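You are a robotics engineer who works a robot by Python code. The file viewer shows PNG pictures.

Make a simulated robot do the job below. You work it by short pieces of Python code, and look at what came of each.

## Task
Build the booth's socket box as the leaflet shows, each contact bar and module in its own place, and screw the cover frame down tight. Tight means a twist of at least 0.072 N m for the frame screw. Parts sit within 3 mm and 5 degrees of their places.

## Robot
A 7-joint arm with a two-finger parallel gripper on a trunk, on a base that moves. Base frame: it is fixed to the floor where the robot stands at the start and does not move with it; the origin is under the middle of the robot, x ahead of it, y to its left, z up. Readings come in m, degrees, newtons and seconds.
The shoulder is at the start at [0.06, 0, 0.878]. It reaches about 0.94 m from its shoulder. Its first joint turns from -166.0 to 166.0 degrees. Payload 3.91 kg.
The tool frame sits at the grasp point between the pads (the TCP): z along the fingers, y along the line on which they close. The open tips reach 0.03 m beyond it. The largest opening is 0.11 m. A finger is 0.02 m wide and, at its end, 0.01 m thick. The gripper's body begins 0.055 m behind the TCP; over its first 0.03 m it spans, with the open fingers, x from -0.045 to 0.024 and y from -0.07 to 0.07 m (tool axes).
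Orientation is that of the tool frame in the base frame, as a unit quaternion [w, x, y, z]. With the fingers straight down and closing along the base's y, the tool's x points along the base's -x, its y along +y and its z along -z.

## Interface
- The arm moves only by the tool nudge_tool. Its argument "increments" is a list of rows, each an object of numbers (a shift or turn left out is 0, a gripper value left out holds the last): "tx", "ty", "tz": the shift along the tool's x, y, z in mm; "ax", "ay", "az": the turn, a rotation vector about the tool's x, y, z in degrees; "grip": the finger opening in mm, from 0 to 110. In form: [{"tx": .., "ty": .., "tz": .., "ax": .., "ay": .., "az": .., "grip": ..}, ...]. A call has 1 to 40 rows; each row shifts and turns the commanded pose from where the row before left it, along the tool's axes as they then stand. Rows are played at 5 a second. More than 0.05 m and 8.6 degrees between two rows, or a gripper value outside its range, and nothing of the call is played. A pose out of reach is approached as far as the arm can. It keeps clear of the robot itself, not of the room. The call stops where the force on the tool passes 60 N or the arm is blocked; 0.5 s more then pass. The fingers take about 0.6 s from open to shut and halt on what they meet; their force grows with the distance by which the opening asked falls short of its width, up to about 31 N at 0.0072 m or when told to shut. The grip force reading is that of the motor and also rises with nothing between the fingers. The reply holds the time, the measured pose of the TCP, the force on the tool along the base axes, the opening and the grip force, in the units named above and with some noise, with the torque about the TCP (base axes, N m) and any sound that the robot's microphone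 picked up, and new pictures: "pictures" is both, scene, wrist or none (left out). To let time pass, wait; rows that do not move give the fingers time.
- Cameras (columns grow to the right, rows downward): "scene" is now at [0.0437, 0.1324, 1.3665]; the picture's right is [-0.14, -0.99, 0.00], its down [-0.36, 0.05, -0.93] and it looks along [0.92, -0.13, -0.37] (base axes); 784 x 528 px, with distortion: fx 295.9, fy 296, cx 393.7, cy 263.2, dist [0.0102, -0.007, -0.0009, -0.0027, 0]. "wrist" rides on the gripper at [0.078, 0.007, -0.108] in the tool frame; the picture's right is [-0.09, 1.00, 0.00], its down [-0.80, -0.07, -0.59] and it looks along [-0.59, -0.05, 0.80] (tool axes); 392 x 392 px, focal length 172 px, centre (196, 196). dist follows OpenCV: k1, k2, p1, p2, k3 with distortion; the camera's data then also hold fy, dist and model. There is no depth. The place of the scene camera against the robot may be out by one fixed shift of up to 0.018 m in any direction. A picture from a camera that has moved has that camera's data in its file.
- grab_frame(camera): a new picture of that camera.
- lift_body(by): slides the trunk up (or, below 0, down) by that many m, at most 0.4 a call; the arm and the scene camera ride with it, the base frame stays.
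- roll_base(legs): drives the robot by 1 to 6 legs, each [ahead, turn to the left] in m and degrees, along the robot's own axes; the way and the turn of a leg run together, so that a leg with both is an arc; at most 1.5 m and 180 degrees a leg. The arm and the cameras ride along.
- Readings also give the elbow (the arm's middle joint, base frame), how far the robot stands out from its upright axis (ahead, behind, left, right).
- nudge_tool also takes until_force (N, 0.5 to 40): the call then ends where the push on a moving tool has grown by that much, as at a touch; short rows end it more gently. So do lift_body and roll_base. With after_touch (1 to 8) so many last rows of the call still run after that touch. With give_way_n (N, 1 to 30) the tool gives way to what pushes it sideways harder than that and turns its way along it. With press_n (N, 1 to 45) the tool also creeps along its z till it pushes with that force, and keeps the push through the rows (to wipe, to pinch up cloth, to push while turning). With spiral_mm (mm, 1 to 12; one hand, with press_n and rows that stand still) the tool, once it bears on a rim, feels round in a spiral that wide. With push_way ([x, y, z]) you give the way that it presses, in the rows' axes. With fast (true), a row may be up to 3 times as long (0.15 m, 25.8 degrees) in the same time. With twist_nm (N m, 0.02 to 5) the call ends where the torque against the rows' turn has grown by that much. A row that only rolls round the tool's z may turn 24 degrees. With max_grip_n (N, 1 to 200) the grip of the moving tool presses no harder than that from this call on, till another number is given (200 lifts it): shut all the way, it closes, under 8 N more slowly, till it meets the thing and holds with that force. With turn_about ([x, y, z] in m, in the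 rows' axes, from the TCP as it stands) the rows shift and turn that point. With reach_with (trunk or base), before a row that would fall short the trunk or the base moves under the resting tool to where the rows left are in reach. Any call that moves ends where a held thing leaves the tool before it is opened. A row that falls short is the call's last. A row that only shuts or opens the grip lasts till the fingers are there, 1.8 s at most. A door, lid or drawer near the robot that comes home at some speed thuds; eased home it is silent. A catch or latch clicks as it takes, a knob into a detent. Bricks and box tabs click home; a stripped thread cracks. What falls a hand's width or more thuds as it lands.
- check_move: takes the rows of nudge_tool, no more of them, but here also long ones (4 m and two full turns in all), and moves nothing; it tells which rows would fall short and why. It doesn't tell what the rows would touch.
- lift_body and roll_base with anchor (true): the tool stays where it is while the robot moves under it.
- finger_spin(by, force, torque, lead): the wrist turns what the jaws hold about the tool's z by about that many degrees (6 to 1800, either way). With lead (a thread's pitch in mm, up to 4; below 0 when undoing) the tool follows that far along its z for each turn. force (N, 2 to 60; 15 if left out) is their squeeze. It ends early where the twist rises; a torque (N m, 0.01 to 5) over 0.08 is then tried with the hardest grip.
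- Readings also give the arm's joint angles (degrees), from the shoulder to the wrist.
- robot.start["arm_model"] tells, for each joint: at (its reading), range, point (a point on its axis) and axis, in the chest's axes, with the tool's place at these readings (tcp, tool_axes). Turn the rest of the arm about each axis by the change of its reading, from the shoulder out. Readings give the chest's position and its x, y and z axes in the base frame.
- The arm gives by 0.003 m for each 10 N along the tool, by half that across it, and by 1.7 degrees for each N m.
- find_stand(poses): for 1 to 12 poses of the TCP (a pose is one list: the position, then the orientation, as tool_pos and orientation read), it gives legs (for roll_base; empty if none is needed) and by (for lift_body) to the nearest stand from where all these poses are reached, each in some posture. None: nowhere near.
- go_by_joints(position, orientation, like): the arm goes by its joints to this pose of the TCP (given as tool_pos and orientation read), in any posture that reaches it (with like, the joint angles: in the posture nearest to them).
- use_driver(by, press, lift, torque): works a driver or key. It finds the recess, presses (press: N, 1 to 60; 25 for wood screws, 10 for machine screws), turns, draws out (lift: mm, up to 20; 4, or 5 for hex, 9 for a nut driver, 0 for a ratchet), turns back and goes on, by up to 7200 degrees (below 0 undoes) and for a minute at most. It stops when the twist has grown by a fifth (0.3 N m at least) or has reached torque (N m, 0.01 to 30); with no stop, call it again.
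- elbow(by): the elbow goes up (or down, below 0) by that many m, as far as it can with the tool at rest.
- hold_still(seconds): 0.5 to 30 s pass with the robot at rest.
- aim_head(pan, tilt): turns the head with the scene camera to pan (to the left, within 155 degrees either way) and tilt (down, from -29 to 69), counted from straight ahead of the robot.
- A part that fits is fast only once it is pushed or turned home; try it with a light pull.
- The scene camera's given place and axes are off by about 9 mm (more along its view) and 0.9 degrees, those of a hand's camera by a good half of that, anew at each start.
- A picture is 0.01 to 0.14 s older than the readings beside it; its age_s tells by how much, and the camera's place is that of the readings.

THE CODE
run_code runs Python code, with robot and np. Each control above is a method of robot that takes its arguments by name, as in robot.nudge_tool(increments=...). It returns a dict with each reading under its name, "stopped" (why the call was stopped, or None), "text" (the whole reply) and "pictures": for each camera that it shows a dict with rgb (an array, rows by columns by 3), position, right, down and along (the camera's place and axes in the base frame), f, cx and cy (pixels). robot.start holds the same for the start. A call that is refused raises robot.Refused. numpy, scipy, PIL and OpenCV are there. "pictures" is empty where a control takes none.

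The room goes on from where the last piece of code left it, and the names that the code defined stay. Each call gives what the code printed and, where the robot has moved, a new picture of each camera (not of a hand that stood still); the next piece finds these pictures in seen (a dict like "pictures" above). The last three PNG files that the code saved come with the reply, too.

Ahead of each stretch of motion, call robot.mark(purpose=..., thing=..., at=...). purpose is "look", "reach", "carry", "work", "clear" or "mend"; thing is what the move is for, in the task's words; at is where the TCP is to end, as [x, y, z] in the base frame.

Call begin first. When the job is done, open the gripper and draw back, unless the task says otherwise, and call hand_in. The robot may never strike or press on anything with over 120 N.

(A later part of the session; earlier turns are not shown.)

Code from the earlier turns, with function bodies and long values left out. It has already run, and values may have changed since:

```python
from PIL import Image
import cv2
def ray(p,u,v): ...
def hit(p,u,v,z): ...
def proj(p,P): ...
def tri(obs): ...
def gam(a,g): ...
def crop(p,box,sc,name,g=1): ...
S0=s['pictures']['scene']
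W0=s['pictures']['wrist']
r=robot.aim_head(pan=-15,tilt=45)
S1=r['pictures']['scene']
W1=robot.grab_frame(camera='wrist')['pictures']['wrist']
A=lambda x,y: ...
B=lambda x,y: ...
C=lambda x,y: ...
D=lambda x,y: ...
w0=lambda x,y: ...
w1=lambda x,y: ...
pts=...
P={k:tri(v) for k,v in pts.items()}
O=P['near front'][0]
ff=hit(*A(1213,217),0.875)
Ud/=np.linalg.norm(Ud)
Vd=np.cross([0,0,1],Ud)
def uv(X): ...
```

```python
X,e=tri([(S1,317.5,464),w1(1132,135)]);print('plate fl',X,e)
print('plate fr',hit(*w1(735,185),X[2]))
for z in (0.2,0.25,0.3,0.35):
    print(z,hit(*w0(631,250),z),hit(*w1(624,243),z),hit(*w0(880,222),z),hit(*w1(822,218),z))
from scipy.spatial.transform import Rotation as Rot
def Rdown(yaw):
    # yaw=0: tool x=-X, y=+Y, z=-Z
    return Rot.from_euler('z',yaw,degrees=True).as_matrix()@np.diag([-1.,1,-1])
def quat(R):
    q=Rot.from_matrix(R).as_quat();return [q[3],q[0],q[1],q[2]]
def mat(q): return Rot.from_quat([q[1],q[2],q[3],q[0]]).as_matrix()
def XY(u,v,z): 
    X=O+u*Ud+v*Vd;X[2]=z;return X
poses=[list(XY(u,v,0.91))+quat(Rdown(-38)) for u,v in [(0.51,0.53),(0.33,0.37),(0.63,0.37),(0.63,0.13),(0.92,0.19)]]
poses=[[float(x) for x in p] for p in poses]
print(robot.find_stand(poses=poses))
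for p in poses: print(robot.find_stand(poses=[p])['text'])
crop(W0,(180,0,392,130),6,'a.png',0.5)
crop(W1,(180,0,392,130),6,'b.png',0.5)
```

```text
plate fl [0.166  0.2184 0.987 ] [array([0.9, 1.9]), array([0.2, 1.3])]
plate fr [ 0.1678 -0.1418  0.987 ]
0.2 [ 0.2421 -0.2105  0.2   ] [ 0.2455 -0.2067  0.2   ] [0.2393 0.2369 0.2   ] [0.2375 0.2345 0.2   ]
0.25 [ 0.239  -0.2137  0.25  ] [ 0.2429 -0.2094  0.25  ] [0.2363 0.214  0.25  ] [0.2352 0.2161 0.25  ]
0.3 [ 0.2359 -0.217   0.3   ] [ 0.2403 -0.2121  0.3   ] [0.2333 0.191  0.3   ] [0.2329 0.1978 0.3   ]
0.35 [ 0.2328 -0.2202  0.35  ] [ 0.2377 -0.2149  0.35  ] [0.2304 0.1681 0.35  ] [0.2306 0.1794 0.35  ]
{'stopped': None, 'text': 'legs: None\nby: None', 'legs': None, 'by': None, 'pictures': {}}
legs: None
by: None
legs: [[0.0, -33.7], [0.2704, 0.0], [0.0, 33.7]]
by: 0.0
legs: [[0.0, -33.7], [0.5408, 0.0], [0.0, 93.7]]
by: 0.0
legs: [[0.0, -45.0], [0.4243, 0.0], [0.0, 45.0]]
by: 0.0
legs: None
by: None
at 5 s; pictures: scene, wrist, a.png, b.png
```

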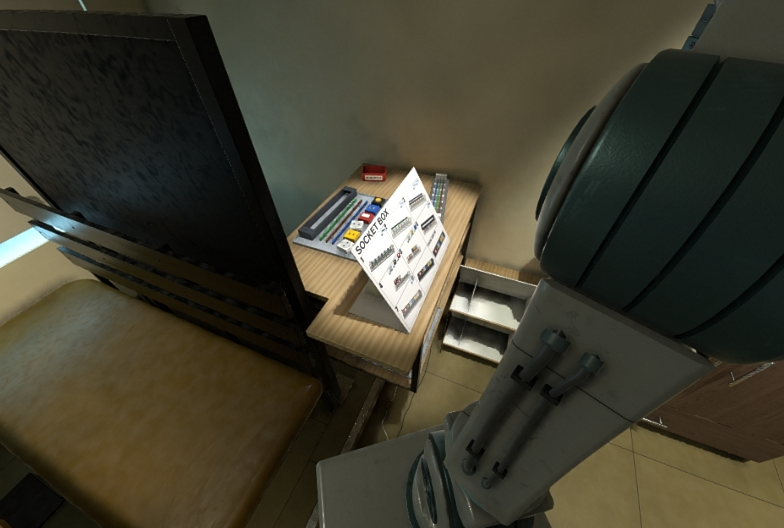

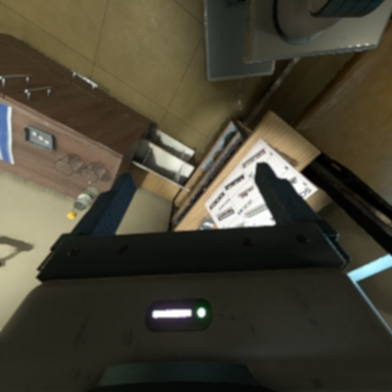

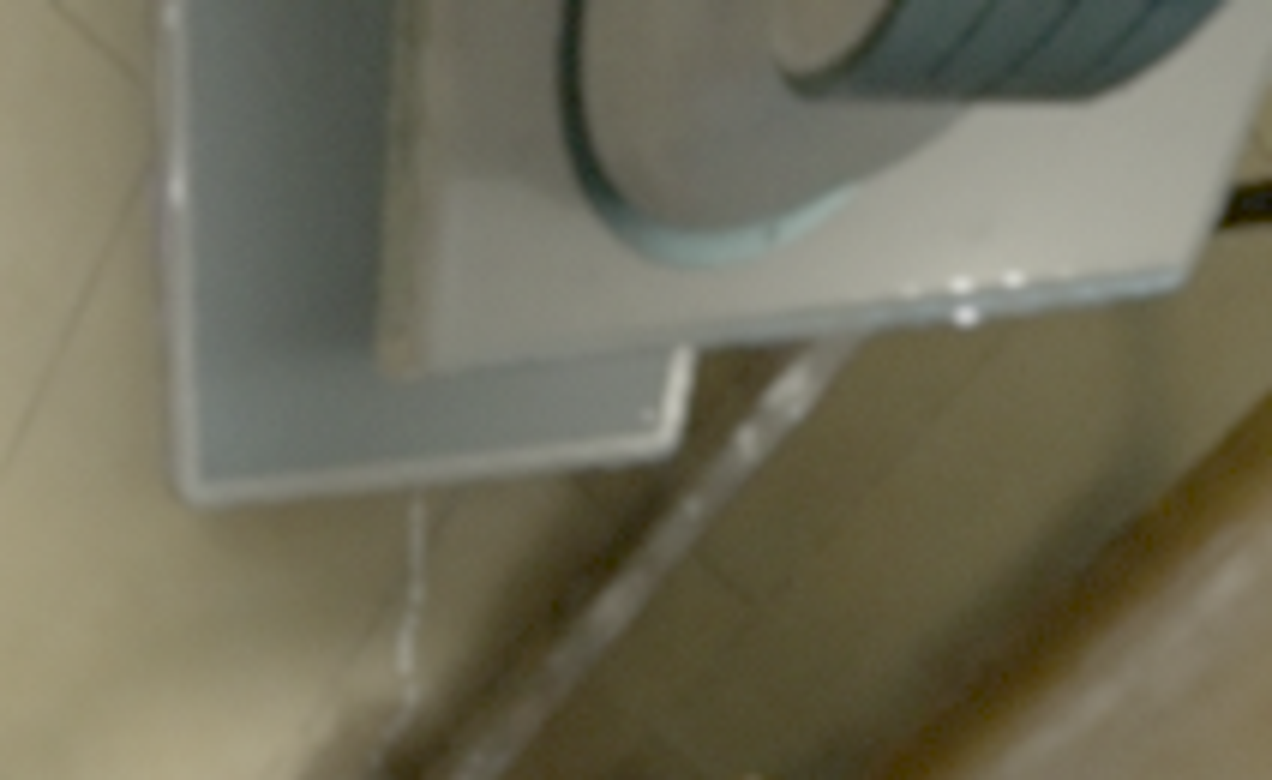

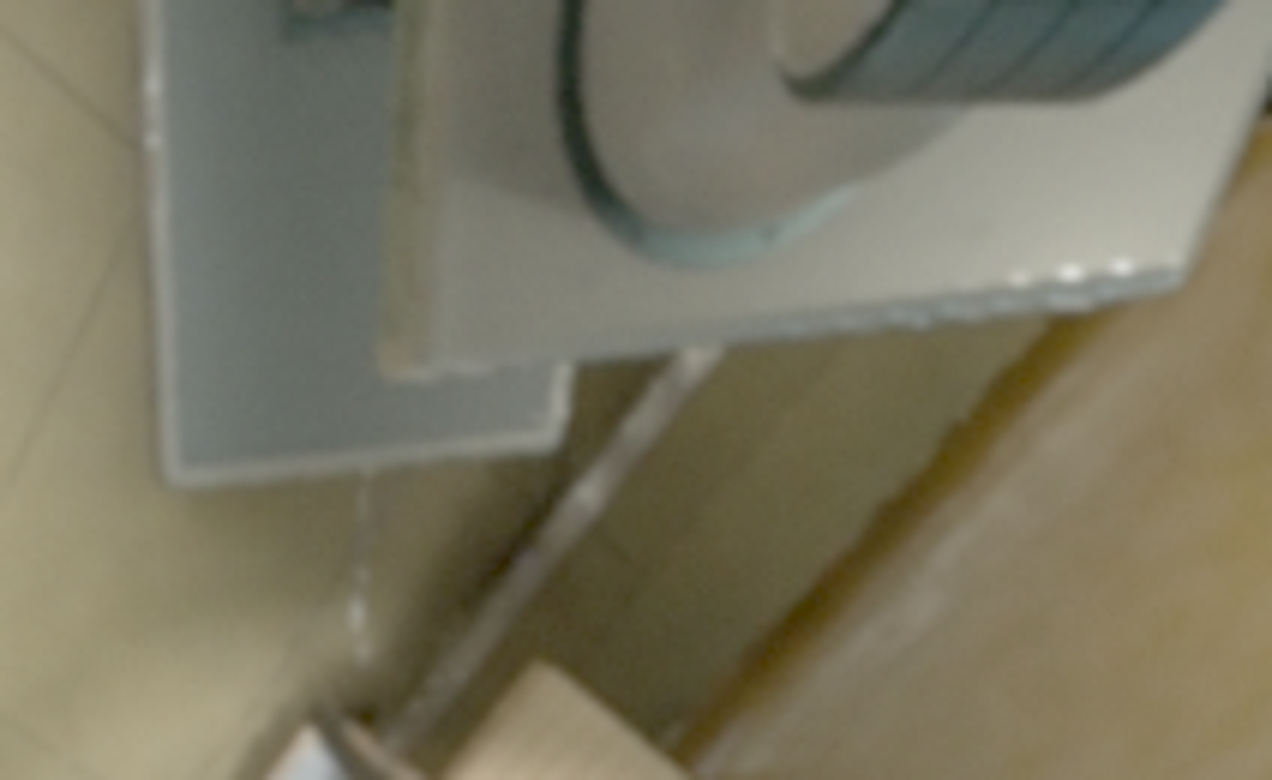

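```python
def grab(cam,n=6):
    ps=[robot.grab_frame(camera=cam)['pictures'][cam] for i in range(n)]
    p=dict(ps[-1]);p['rgbf']=np.mean([q['rgb'].astype(float) for q in ps],0);p['rgb']=p['rgbf'].round().astype(np.uint8)
    for k in ('position','right','down','along'): p[k]=np.mean([q[k] for q in ps],0)
    return p
from PIL import ImageDraw
def show(p,box,sc,name,g=1,marks=None,grid=None,lines=None):
    a=p.get('rgbf',p['rgb']).astype(np.float32)
    a=a[box[1]:box[3],box[0]:box[2]]
    a=cv2.resize(a,None,fx=sc,fy=sc,interpolation=cv2.INTER_CUBIC).clip(0,255)
    im=Image.fromarray(gam(a,g));d=ImageDraw.Draw(im)
    T=lambda u,v:((u-box[0]+.5)*sc-.5,(v-box[1]+.5)*sc-.5)
    if grid:
        for u in range(-(-box[0]//grid)*grid,box[2],grid):
            x=T(u,0)[0];d.line([x,0,x,8],fill=(255,255,0));d.text((x+2,8),str(u),fill=(255,255,0))
            for v in range(-(-box[1]//grid)*grid,box[3],grid):
                y=T(u,v)[1];d.ellipse([x-1,y-1,x+1,y+1],fill=(255,0,255))
        for v in range(-(-box[1]//grid)*grid,box[3],grid):
            y=T(0,v)[1];d.line([0,y,8,y],fill=(255,255,0));d.text((10,y-4),str(v),fill=(255,255,0))
    if marks is not None:
        for u,v in marks:
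            x,y=T(u,v);d.line([x-5,y,x+5,y],fill=(0,255,255));d.line([x,y-5,x,y+5],fill=(0,255,255))
    if lines is not None:
        for L in lines:
            d.line([T(u,v) for u,v in L],fill=(255,0,255))
    im.save(name)
r=robot.grab_frame(camera='wrist');print(r['text'],r.keys())
W1=grab('wrist',8)
show(W1,(195,0,315,100),10,'a.png',0.6,grid=10)
for o in [B(400,700),B(425,705),B(275,1045),B(205,1070),B(700,560),B(165,855)]:
    print(uv(hit(*o,0)))
print(tri([B(425,705),w1(742,372)]))
print(hit(W1,228,6,.25),hit(W1,244,4,.25))
```

```text
taken dict_keys(['stopped', 'text', 'taken', 'pictures'])
[0.2861 0.2409 0.    ]
[0.2916 0.2135 0.    ]
[-0.0553  0.2115  0.    ]
[-0.0979  0.2616  0.    ]
[ 0.5727 -0.0138  0.    ]
[0.0498 0.3939 0.    ]
(array([0.4939, 0.0253, 0.4532]), [array([1.7, 2.5]), array([0.7, 1.7])])
[-0.0858 -0.0859  0.25  ] [-0.0858 -0.0001  0.25  ]
at 5 s; pictures: a.png
```

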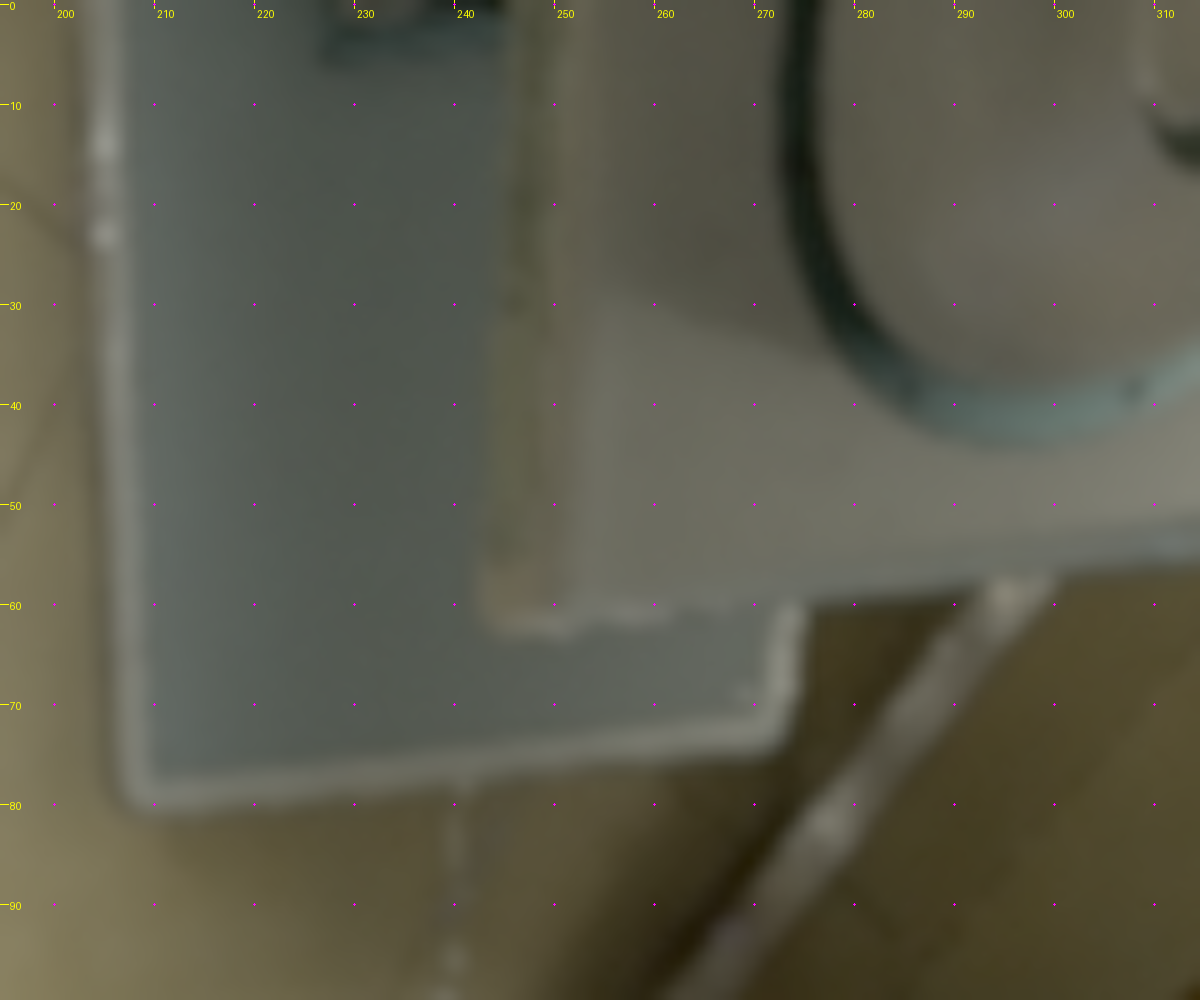

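```python
robot.mark(purpose="look",thing="floor round the base before turning",at=[0.25,-0.29,1.50])
r=robot.aim_head(pan=125,tilt=62)
S2=r['pictures']['scene']
th=np.linspace(0,2*np.pi,60)
show(S2,(0,0,784,528),2,'a.png',0.55,lines=[proj(S2,np.c_[.35*np.cos(th),.35*np.sin(th),0*th])])
```

```text
at 8 s; pictures: scene, wrist, a.png
```

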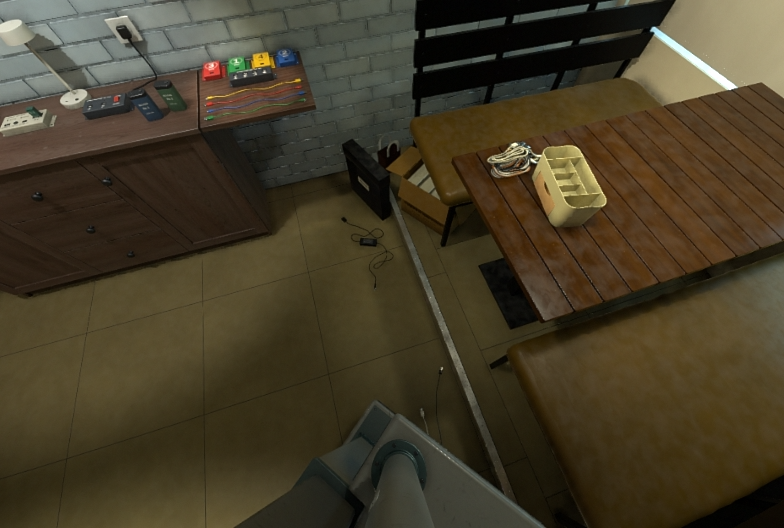

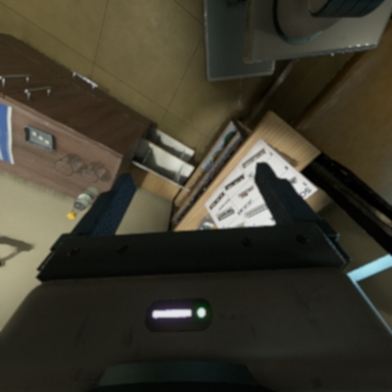

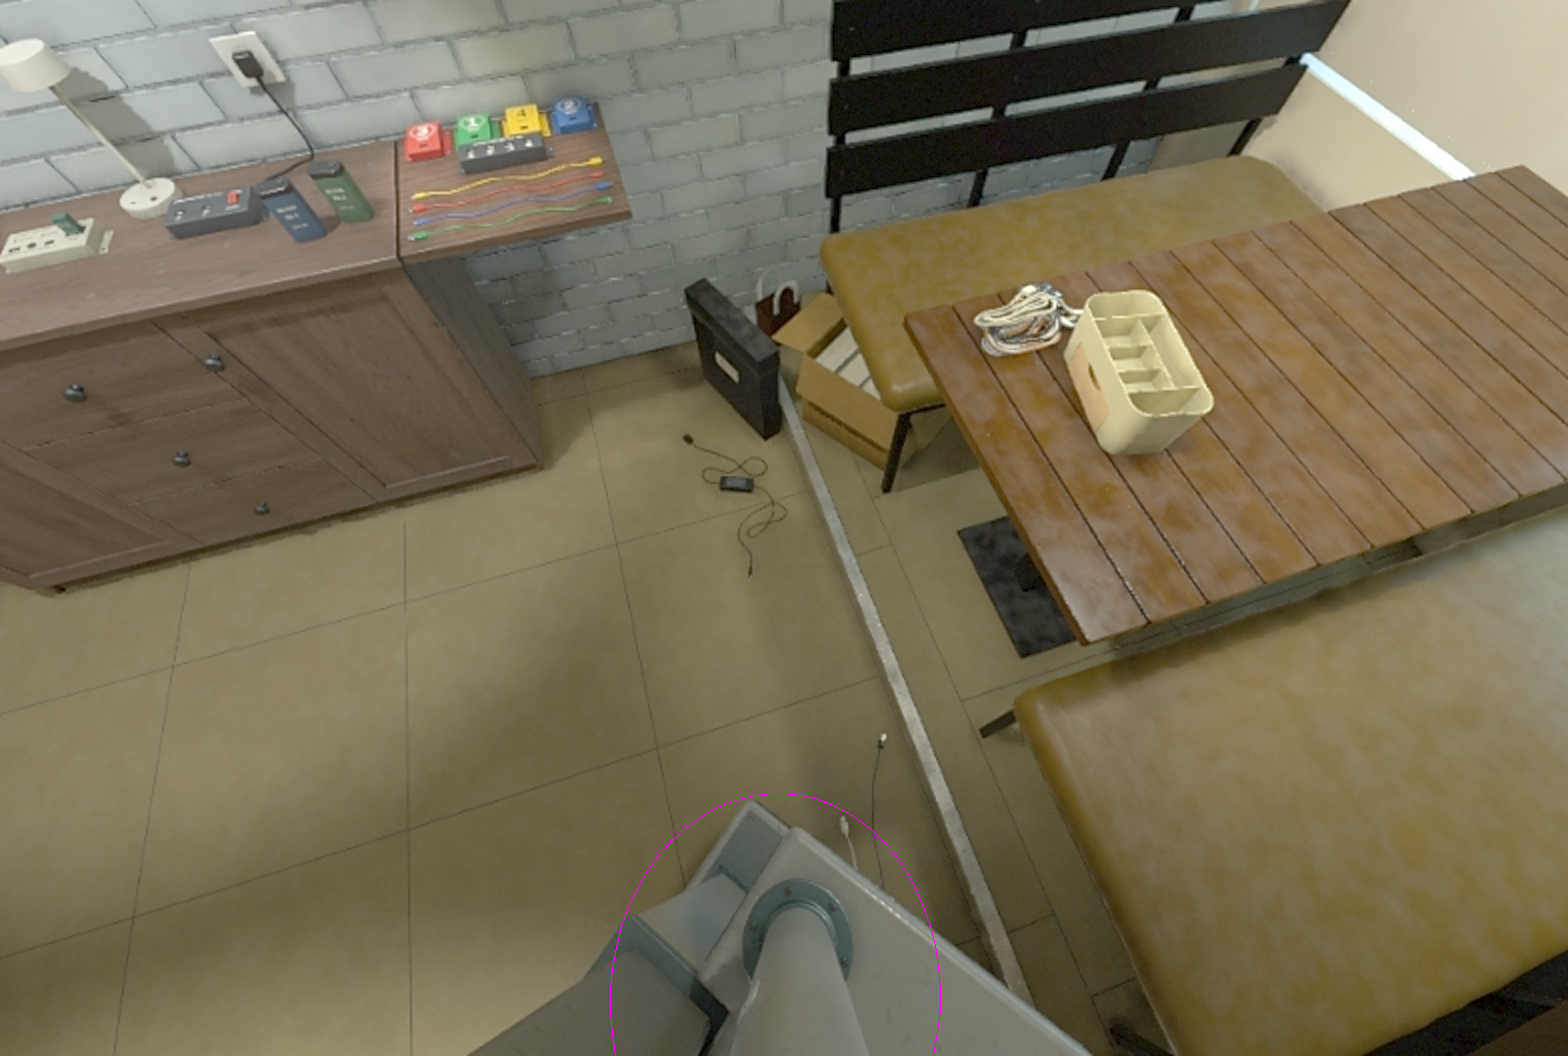

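```python
HU=np.degrees(np.arctan2(Ud[1],Ud[0]))
def bpose(r):
    x,y,h=r['robot x, y, heading'];a=uv(np.array([x,y,0.]));return np.array([a[0],a[1],h-HU])
def simlegs(p,legs):
    u,v,t=p
    for d,a in legs:
        t0=np.radians(t);t1=np.radians(t+a)
        if abs(a)<1e-6: u+=d*np.cos(t0);v+=d*np.sin(t0)
        else:
            R=d/(t1-t0);u+=R*(np.sin(t1)-np.sin(t0));v-=R*(np.cos(t1)-np.cos(t0))
        t+=a
    return np.array([u,v,t])
p=bpose(r);print(p)
legs=[[0,float(-60-p[2])],[0.343,0],[0.175,90],[0.42*np.radians(30),30]]
e=simlegs(p,legs);print(e)
t=np.radians(e[2]);at=XY(e[0]+.25*np.cos(t)+.29*np.sin(t),e[1]+.25*np.sin(t)-.29*np.cos(t),1.5)
robot.mark(purpose="reach",thing="stand in front of the leaflet and socket box",at=[float(x) for x in at])
robot.aim_head(pan=10,tilt=45)
r=robot.roll_base(legs=[[float(a),float(b)] for a,b in legs])
print(r['text'],bpose(r))
S3=grab('scene',6);W3=grab('wrist',4)
show(S3,(0,0,784,528),2,'a.png',0.7)
```

```text
[-0.2663 -0.2055 37.8467]
[ 0.2111 -0.3896 60.    ]
t: 22.6
tool_pos: [0.5994, -0.6258, 1.502]
orientation: [0.0, -0.183, 0.983, -0.001]
ft_force: [0.5, 0.5, -0.7]
wrist_torque: [0.02, -0.02, 0.0]
gripper_width: 0.1099
grip_force: 0.0
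joint angles: [5.3, 0.9, -52.6, 65.8, 0.8, 113.6, -57.6]
elbow: [0.3574, -0.4438, 1.5325]
trunk travel left (down, up): [-0.598, 0.012]
robot x, y, heading: [0.2601, -0.4461, 21.1]
stands out: [0.304, 0.25, 0.258, 0.36]
chest position: [0.2605, -0.4459, 1.1524]
chest axes: [[0.932, 0.3624, -0.0001], [-0.3624, 0.932, 0.0], [0.0001, 0.0001, 1.0]]
head pan, tilt: [10.1, 45.0] [ 0.2147 -0.4    58.8467]
at 23 s; pictures: scene, wrist, a.png
```

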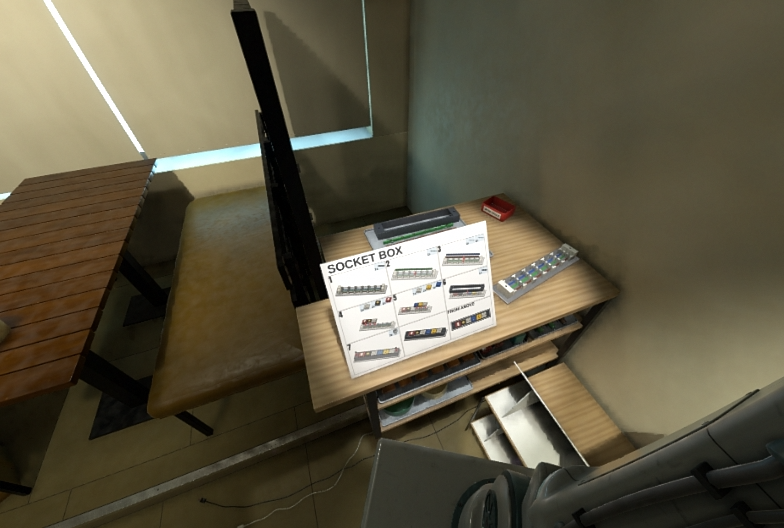

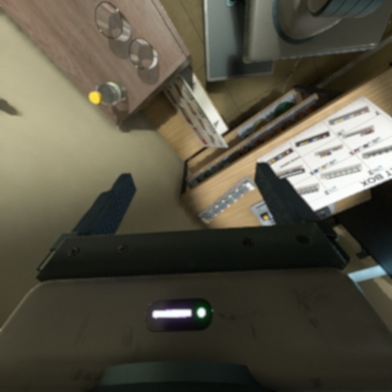

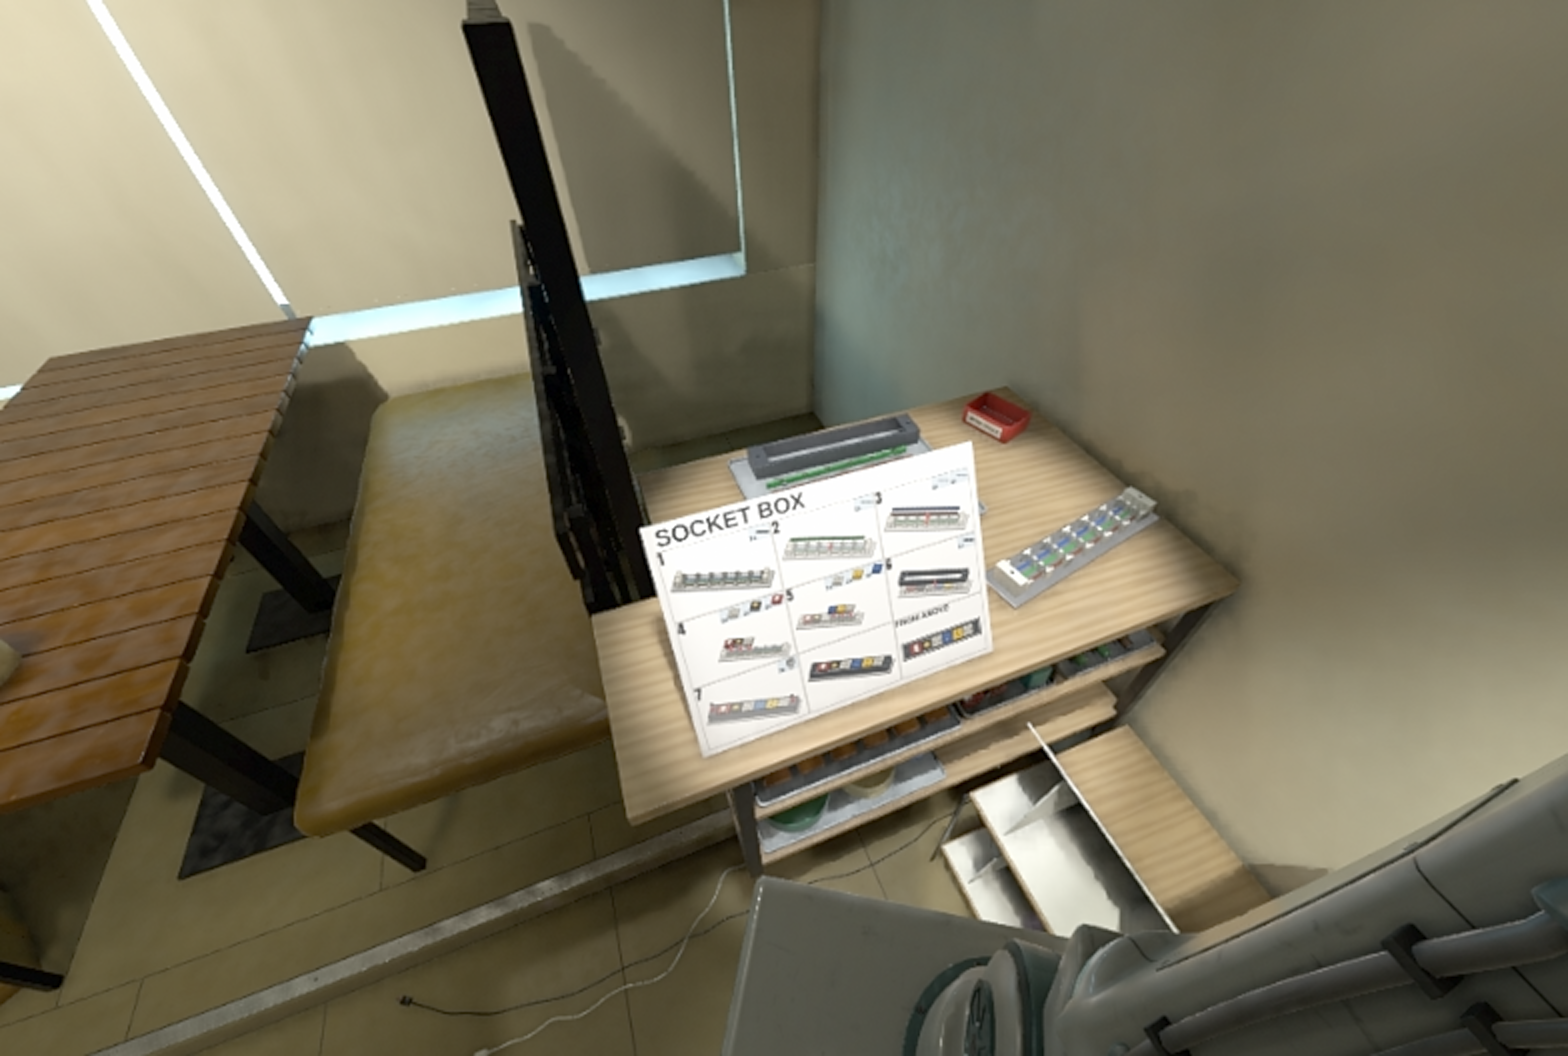

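```python
E=lambda x,y:(S3,x/2-.25,y/2-.25)
pts['near front'].append(E(629,816));pts['far front'].append(E(1243,582));pts['leaf bl'].append(E(704,757));pts['leaf br'].append(E(993,650));pts['leaf tl'].append(E(640,529));pts['leaf tr'].append(E(972,442))
pts['shelf low'].append(E(941,848));pts['shelf mid'].append(E(968,794));pts['shelf top'].append(E(1028,724));pts['near back'].append(E(592,616))
for k,v in pts.items():
    X,e=tri(v);print(k,uv(X),np.abs(e).max())
def rect(p,cs,name,W=1400,H=1000,g=1.6):
    M=cv2.getPerspectiveTransform(np.float32(cs),np.float32([[0,0],[W,0],[W,H],[0,H]]))
    a=cv2.warpPerspective(p['rgbf'].astype(np.float32),M,(W,H),flags=cv2.INTER_CUBIC).clip(0,255)
    Image.fromarray(gam(a,g)).save(name);return a
rect(S3,[E(640,529)[1:],E(972,442)[1:],E(993,650)[1:],E(704,757)[1:]],'a.png')
show(S3,(470,185,630,320),8,'b.png',1,grid=20)
show(W3,(130,0,392,240),5,'c.png',.8,grid=20)
```

```text
near front [0.0003 0.0019 0.8656] 3.8
near back [-0.002   0.3084  0.8746] 1.2
far front [0.9492 0.0011 0.8864] 1.6
leaf bl [0.0996 0.0378 0.8812] 1.1
leaf br [0.5174 0.0357 0.887 ] 1.5
leaf tl [0.0967 0.1876 1.1411] 1.5
leaf tr [0.5163 0.188  1.1436] 0.5
leg bottom [0.1251 0.0026 0.4511] 1.0
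shelf low [ 0.5548 -0.0146  0.1354] 1.9
shelf mid [ 0.5537 -0.0116  0.4441] 2.0
shelf top [ 0.6065 -0.0135  0.6895] 2.3
base fr [ 0.0595 -0.1932 -0.1555] 0.0
base fl [-0.2138  0.1155  0.2286] 0.2
cab top [ 0.5452 -0.4476  0.7953] 0.4
post top [0.063  0.3833 1.5398] 0.4
at 23 s; pictures: a.png, b.png, c.png
```

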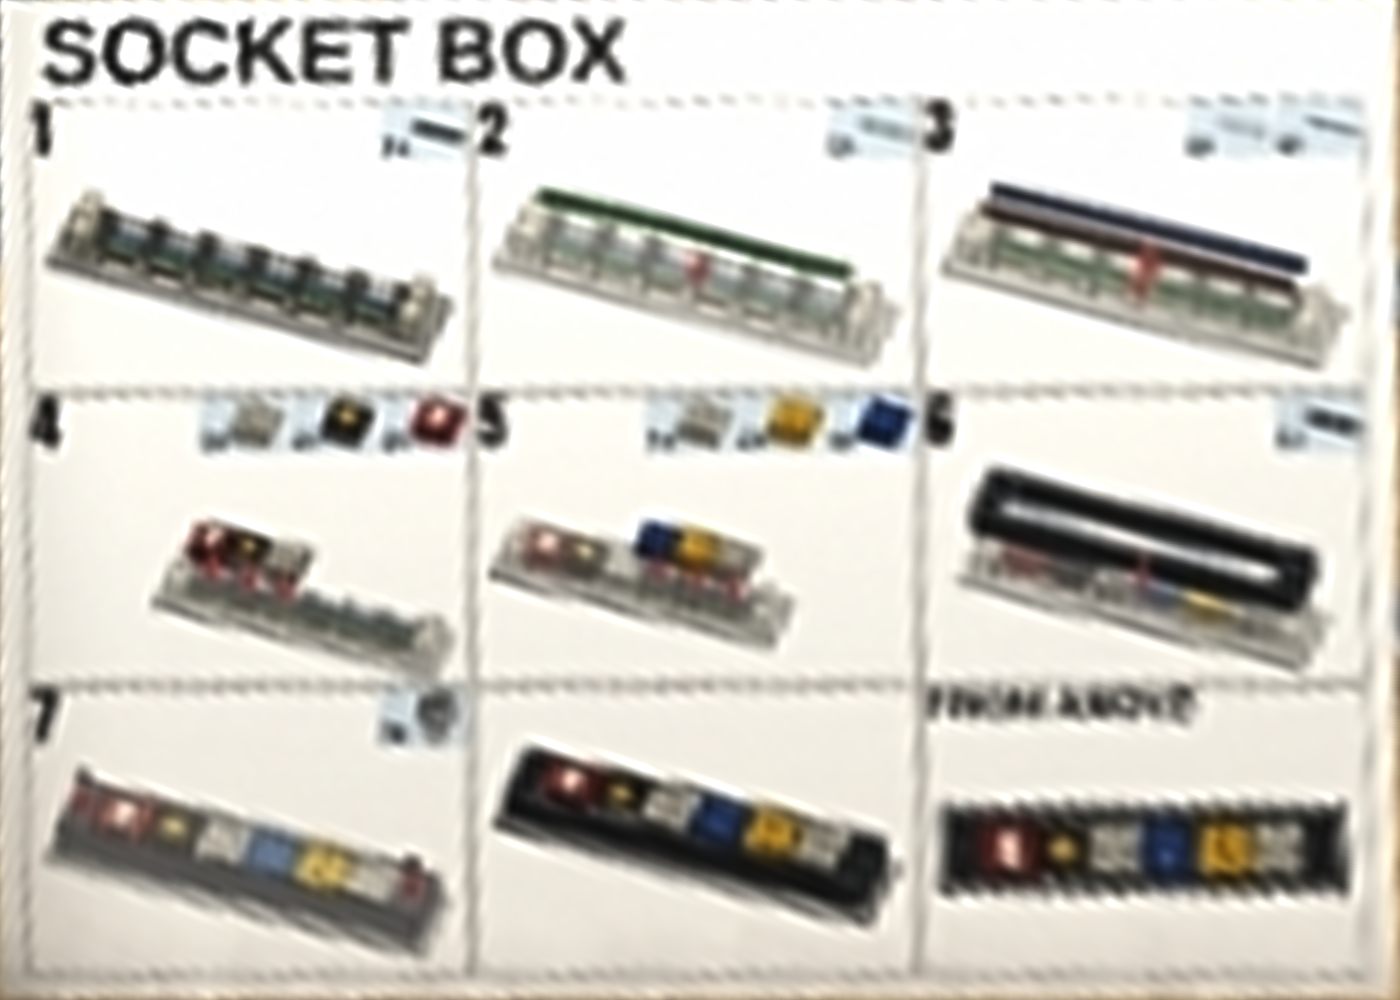

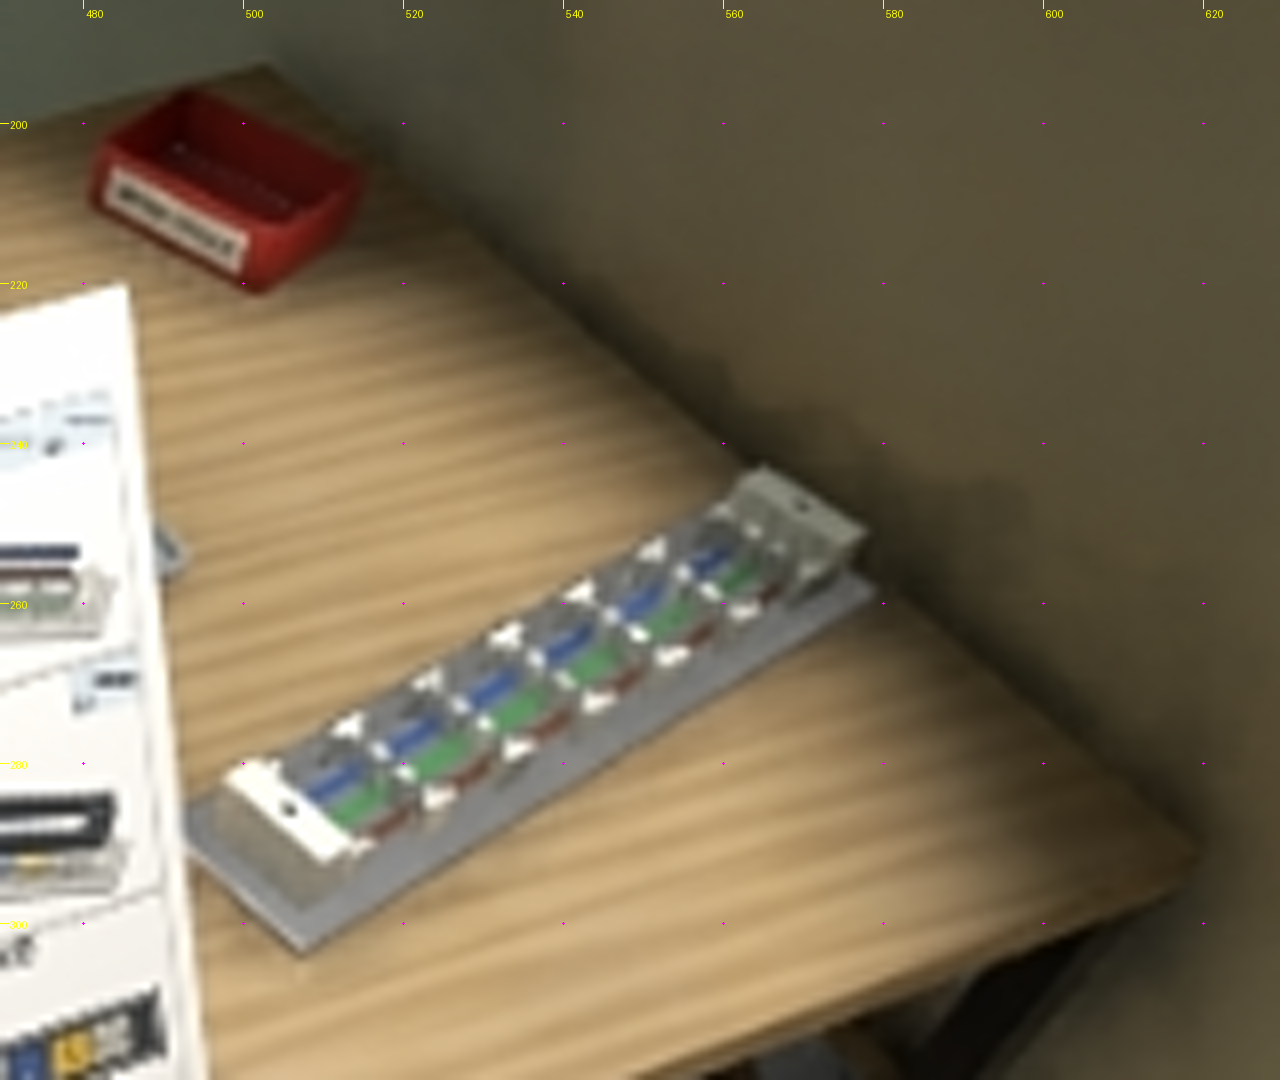

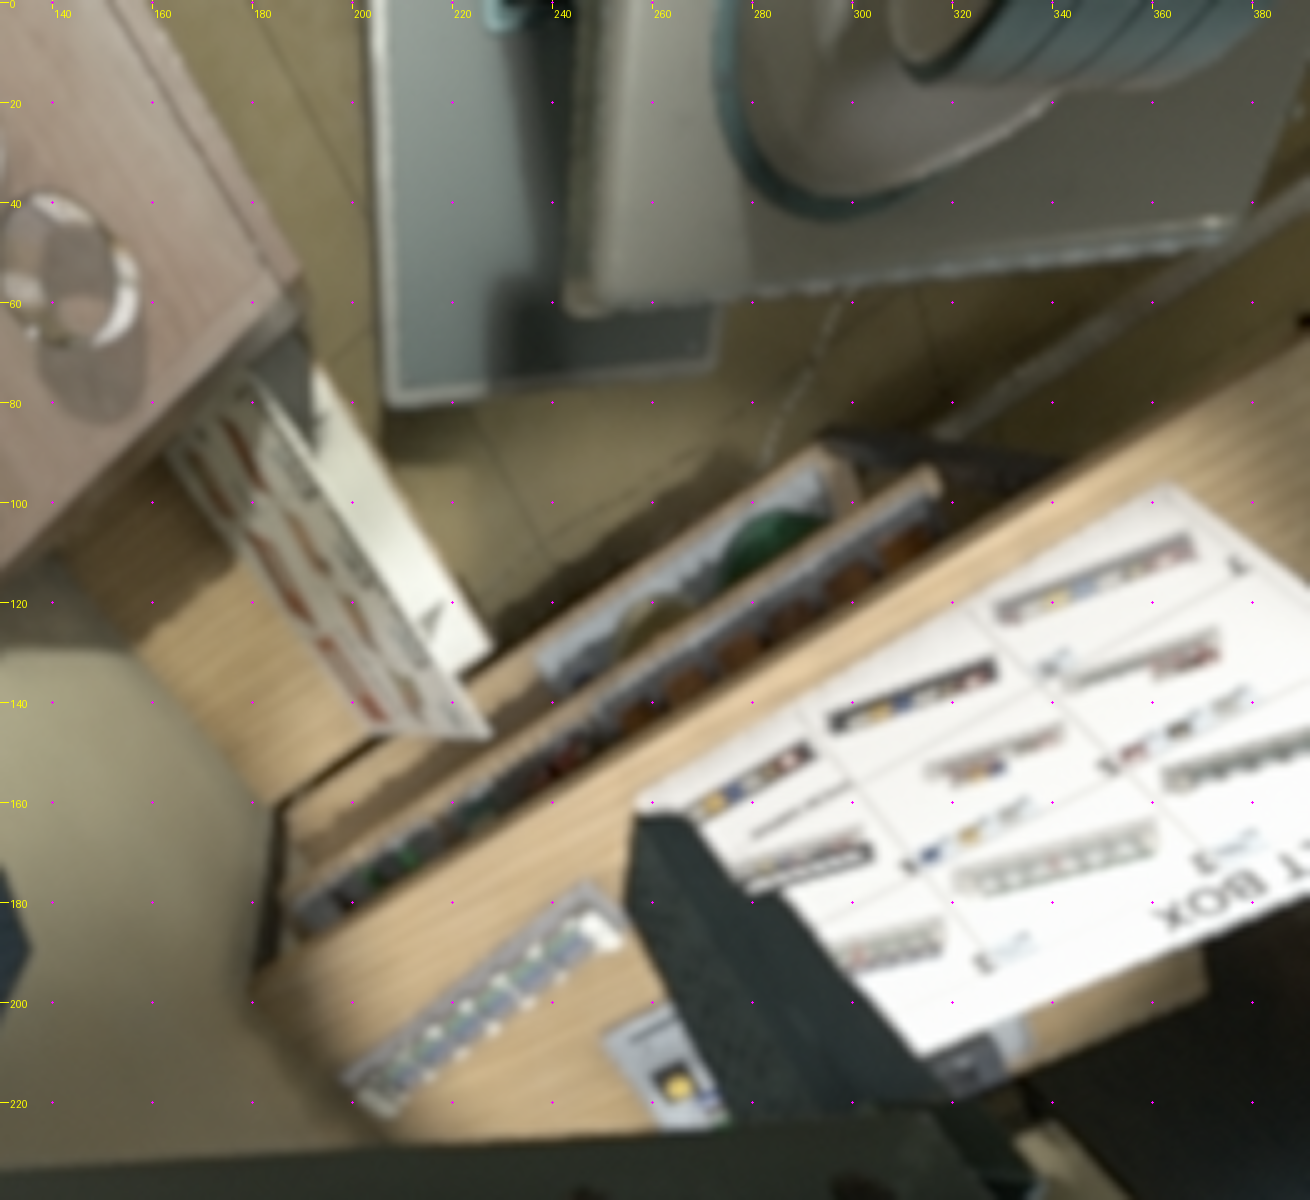

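```python
mk=proj(W0,[[0,-.258,.1],[0,-.24,.1],[0,-.22,.1],[0,-.22,.25]])
show(W0,(180,0,260,90),10,'a.png',.6,marks=mk)
print('wall floor corner',uv(hit(*E(814,412),0)),uv(hit(*E(825,428),0)))
print('desk far back',uv(hit(S3,503,192.5,.883)),uv(hit(S3,620.5,291,.883)))
print('hole near',[ (uv(X),e) for X,e in [tri([(S3,505.8,285.5),(W3,250,186)])]])
print('hole far',[ (uv(X),e) for X,e in [tri([(S3,570,247.5),A(968,146)])]])
print('plate corners',[uv(hit(S3,u,v,.888)) for u,v in [(507.3,303),(579,258.5),(492,288)]])
print('low shelf top/wall',[ (uv(X),e) for X,e in [tri([E(1126,724),B(838,90)])]])
show(S3,(440,270,700,480),5,'b.png',.6,grid=20)
```

```text
wall floor corner [1.0438 1.8741 0.    ] [1.0413 1.7377 0.    ]
desk far back [0.9554 0.6175 0.883 ] [0.9557 0.0075 0.883 ]
hole near [(array([0.6043, 0.1266, 0.9196]), [array([0.3, 1.4]), array([0.3, 0.8])])]
hole far [(array([0.897 , 0.1844, 0.9319]), [array([-0.1,  0.7]), array([-0.2, -0.5])])]
plate corners [array([0.5939, 0.0922, 0.888 ]), array([0.9406, 0.1635, 0.888 ]), array([0.5848, 0.1581, 0.888 ])]
low shelf top/wall [(array([ 0.9318, -0.0106,  0.4524]), [array([0.1, 1.8]), array([-0.7, -1. ])])]
at 23 s; pictures: a.png, b.png
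```

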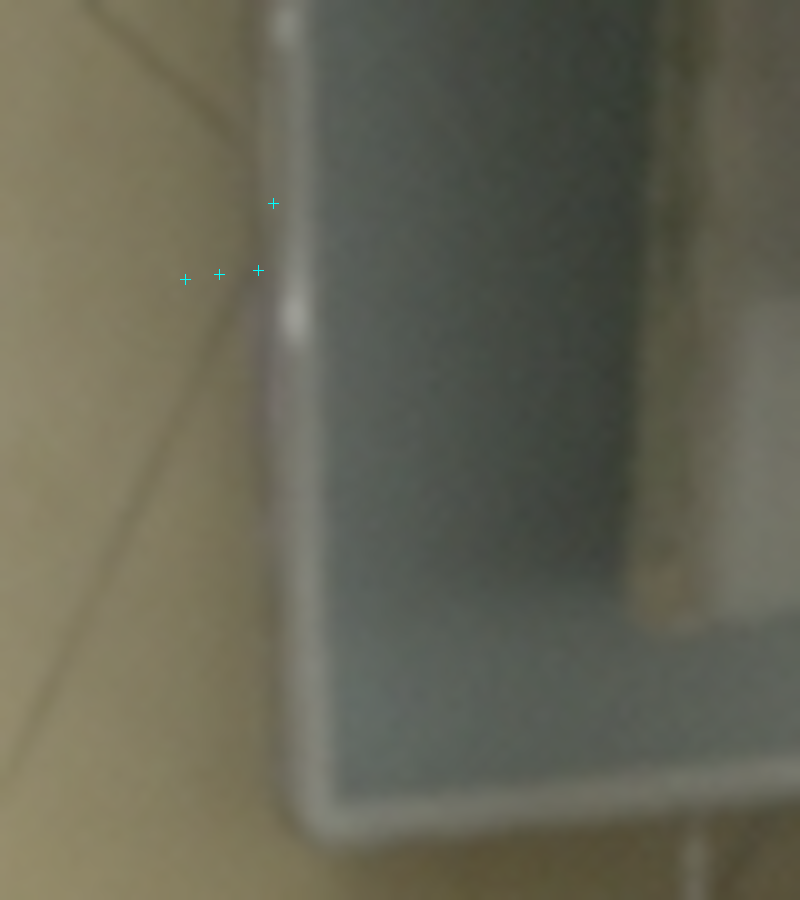

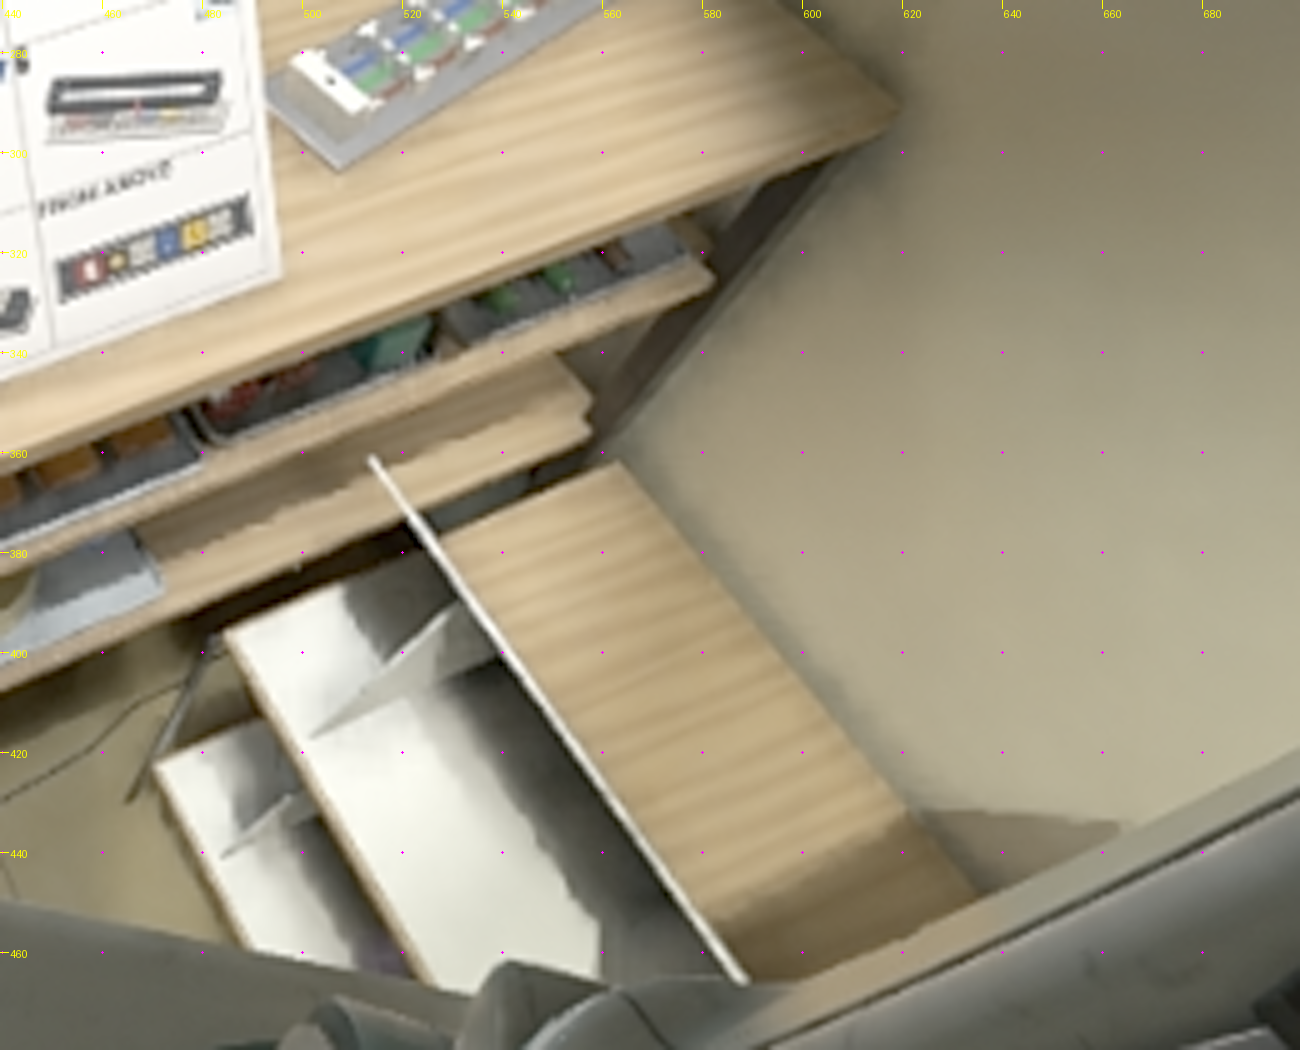

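```python
p=bpose(r);a=90-p[2]
legs=[[float(0.395*np.radians(a)),float(a)]]
e=simlegs(p,legs);print(e)
robot.mark(purpose="reach",thing="stand in front of the leaflet and socket box",at=[float(x) for x in XY(e[0]+.29,e[1]+.25,1.5)])
r=robot.roll_base(legs=legs)
print(r['text'],bpose(r))
S4=grab('scene',8);W4=grab('wrist',6)
LC=np.array([tri(pts[k])[0] for k in ('leaf tl','leaf tr','leaf br','leaf bl')])
rect(S4,proj(S4,LC),'a.png')
show(S4,(0,0,784,528),2,'b.png',0.8)
show(W4,(0,0,392,392),3,'c.png',.8)
```

```text
[ 0.2717 -0.1957 90.    ]
t: 25.2
tool_pos: [0.8154, -0.2915, 1.5022]
orientation: [0.0, -0.445, 0.896, 0.0]
ft_force: [0.3, -0.1, 0.0]
wrist_torque: [-0.02, -0.01, -0.01]
gripper_width: 0.1099
grip_force: 0.1
joint angles: [5.3, 1.0, -52.6, 65.9, 0.8, 113.5, -57.6]
elbow: [0.5101, -0.2694, 1.5322]
trunk travel left (down, up): [-0.598, 0.012]
robot x, y, heading: [0.4322, -0.3164, 52.8]
stands out: [0.304, 0.255, 0.258, 0.361]
chest position: [0.4327, -0.3167, 1.1531]
chest axes: [[0.6041, 0.7969, -0.0001], [-0.7969, 0.6041, 0.0], [0.0, 0.0001, 1.0]]
head pan, tilt: [10.1, 45.0] [ 0.2714 -0.1921 90.5467]
at 25 s; pictures: scene, wrist, a.png, b.png, c.png
```

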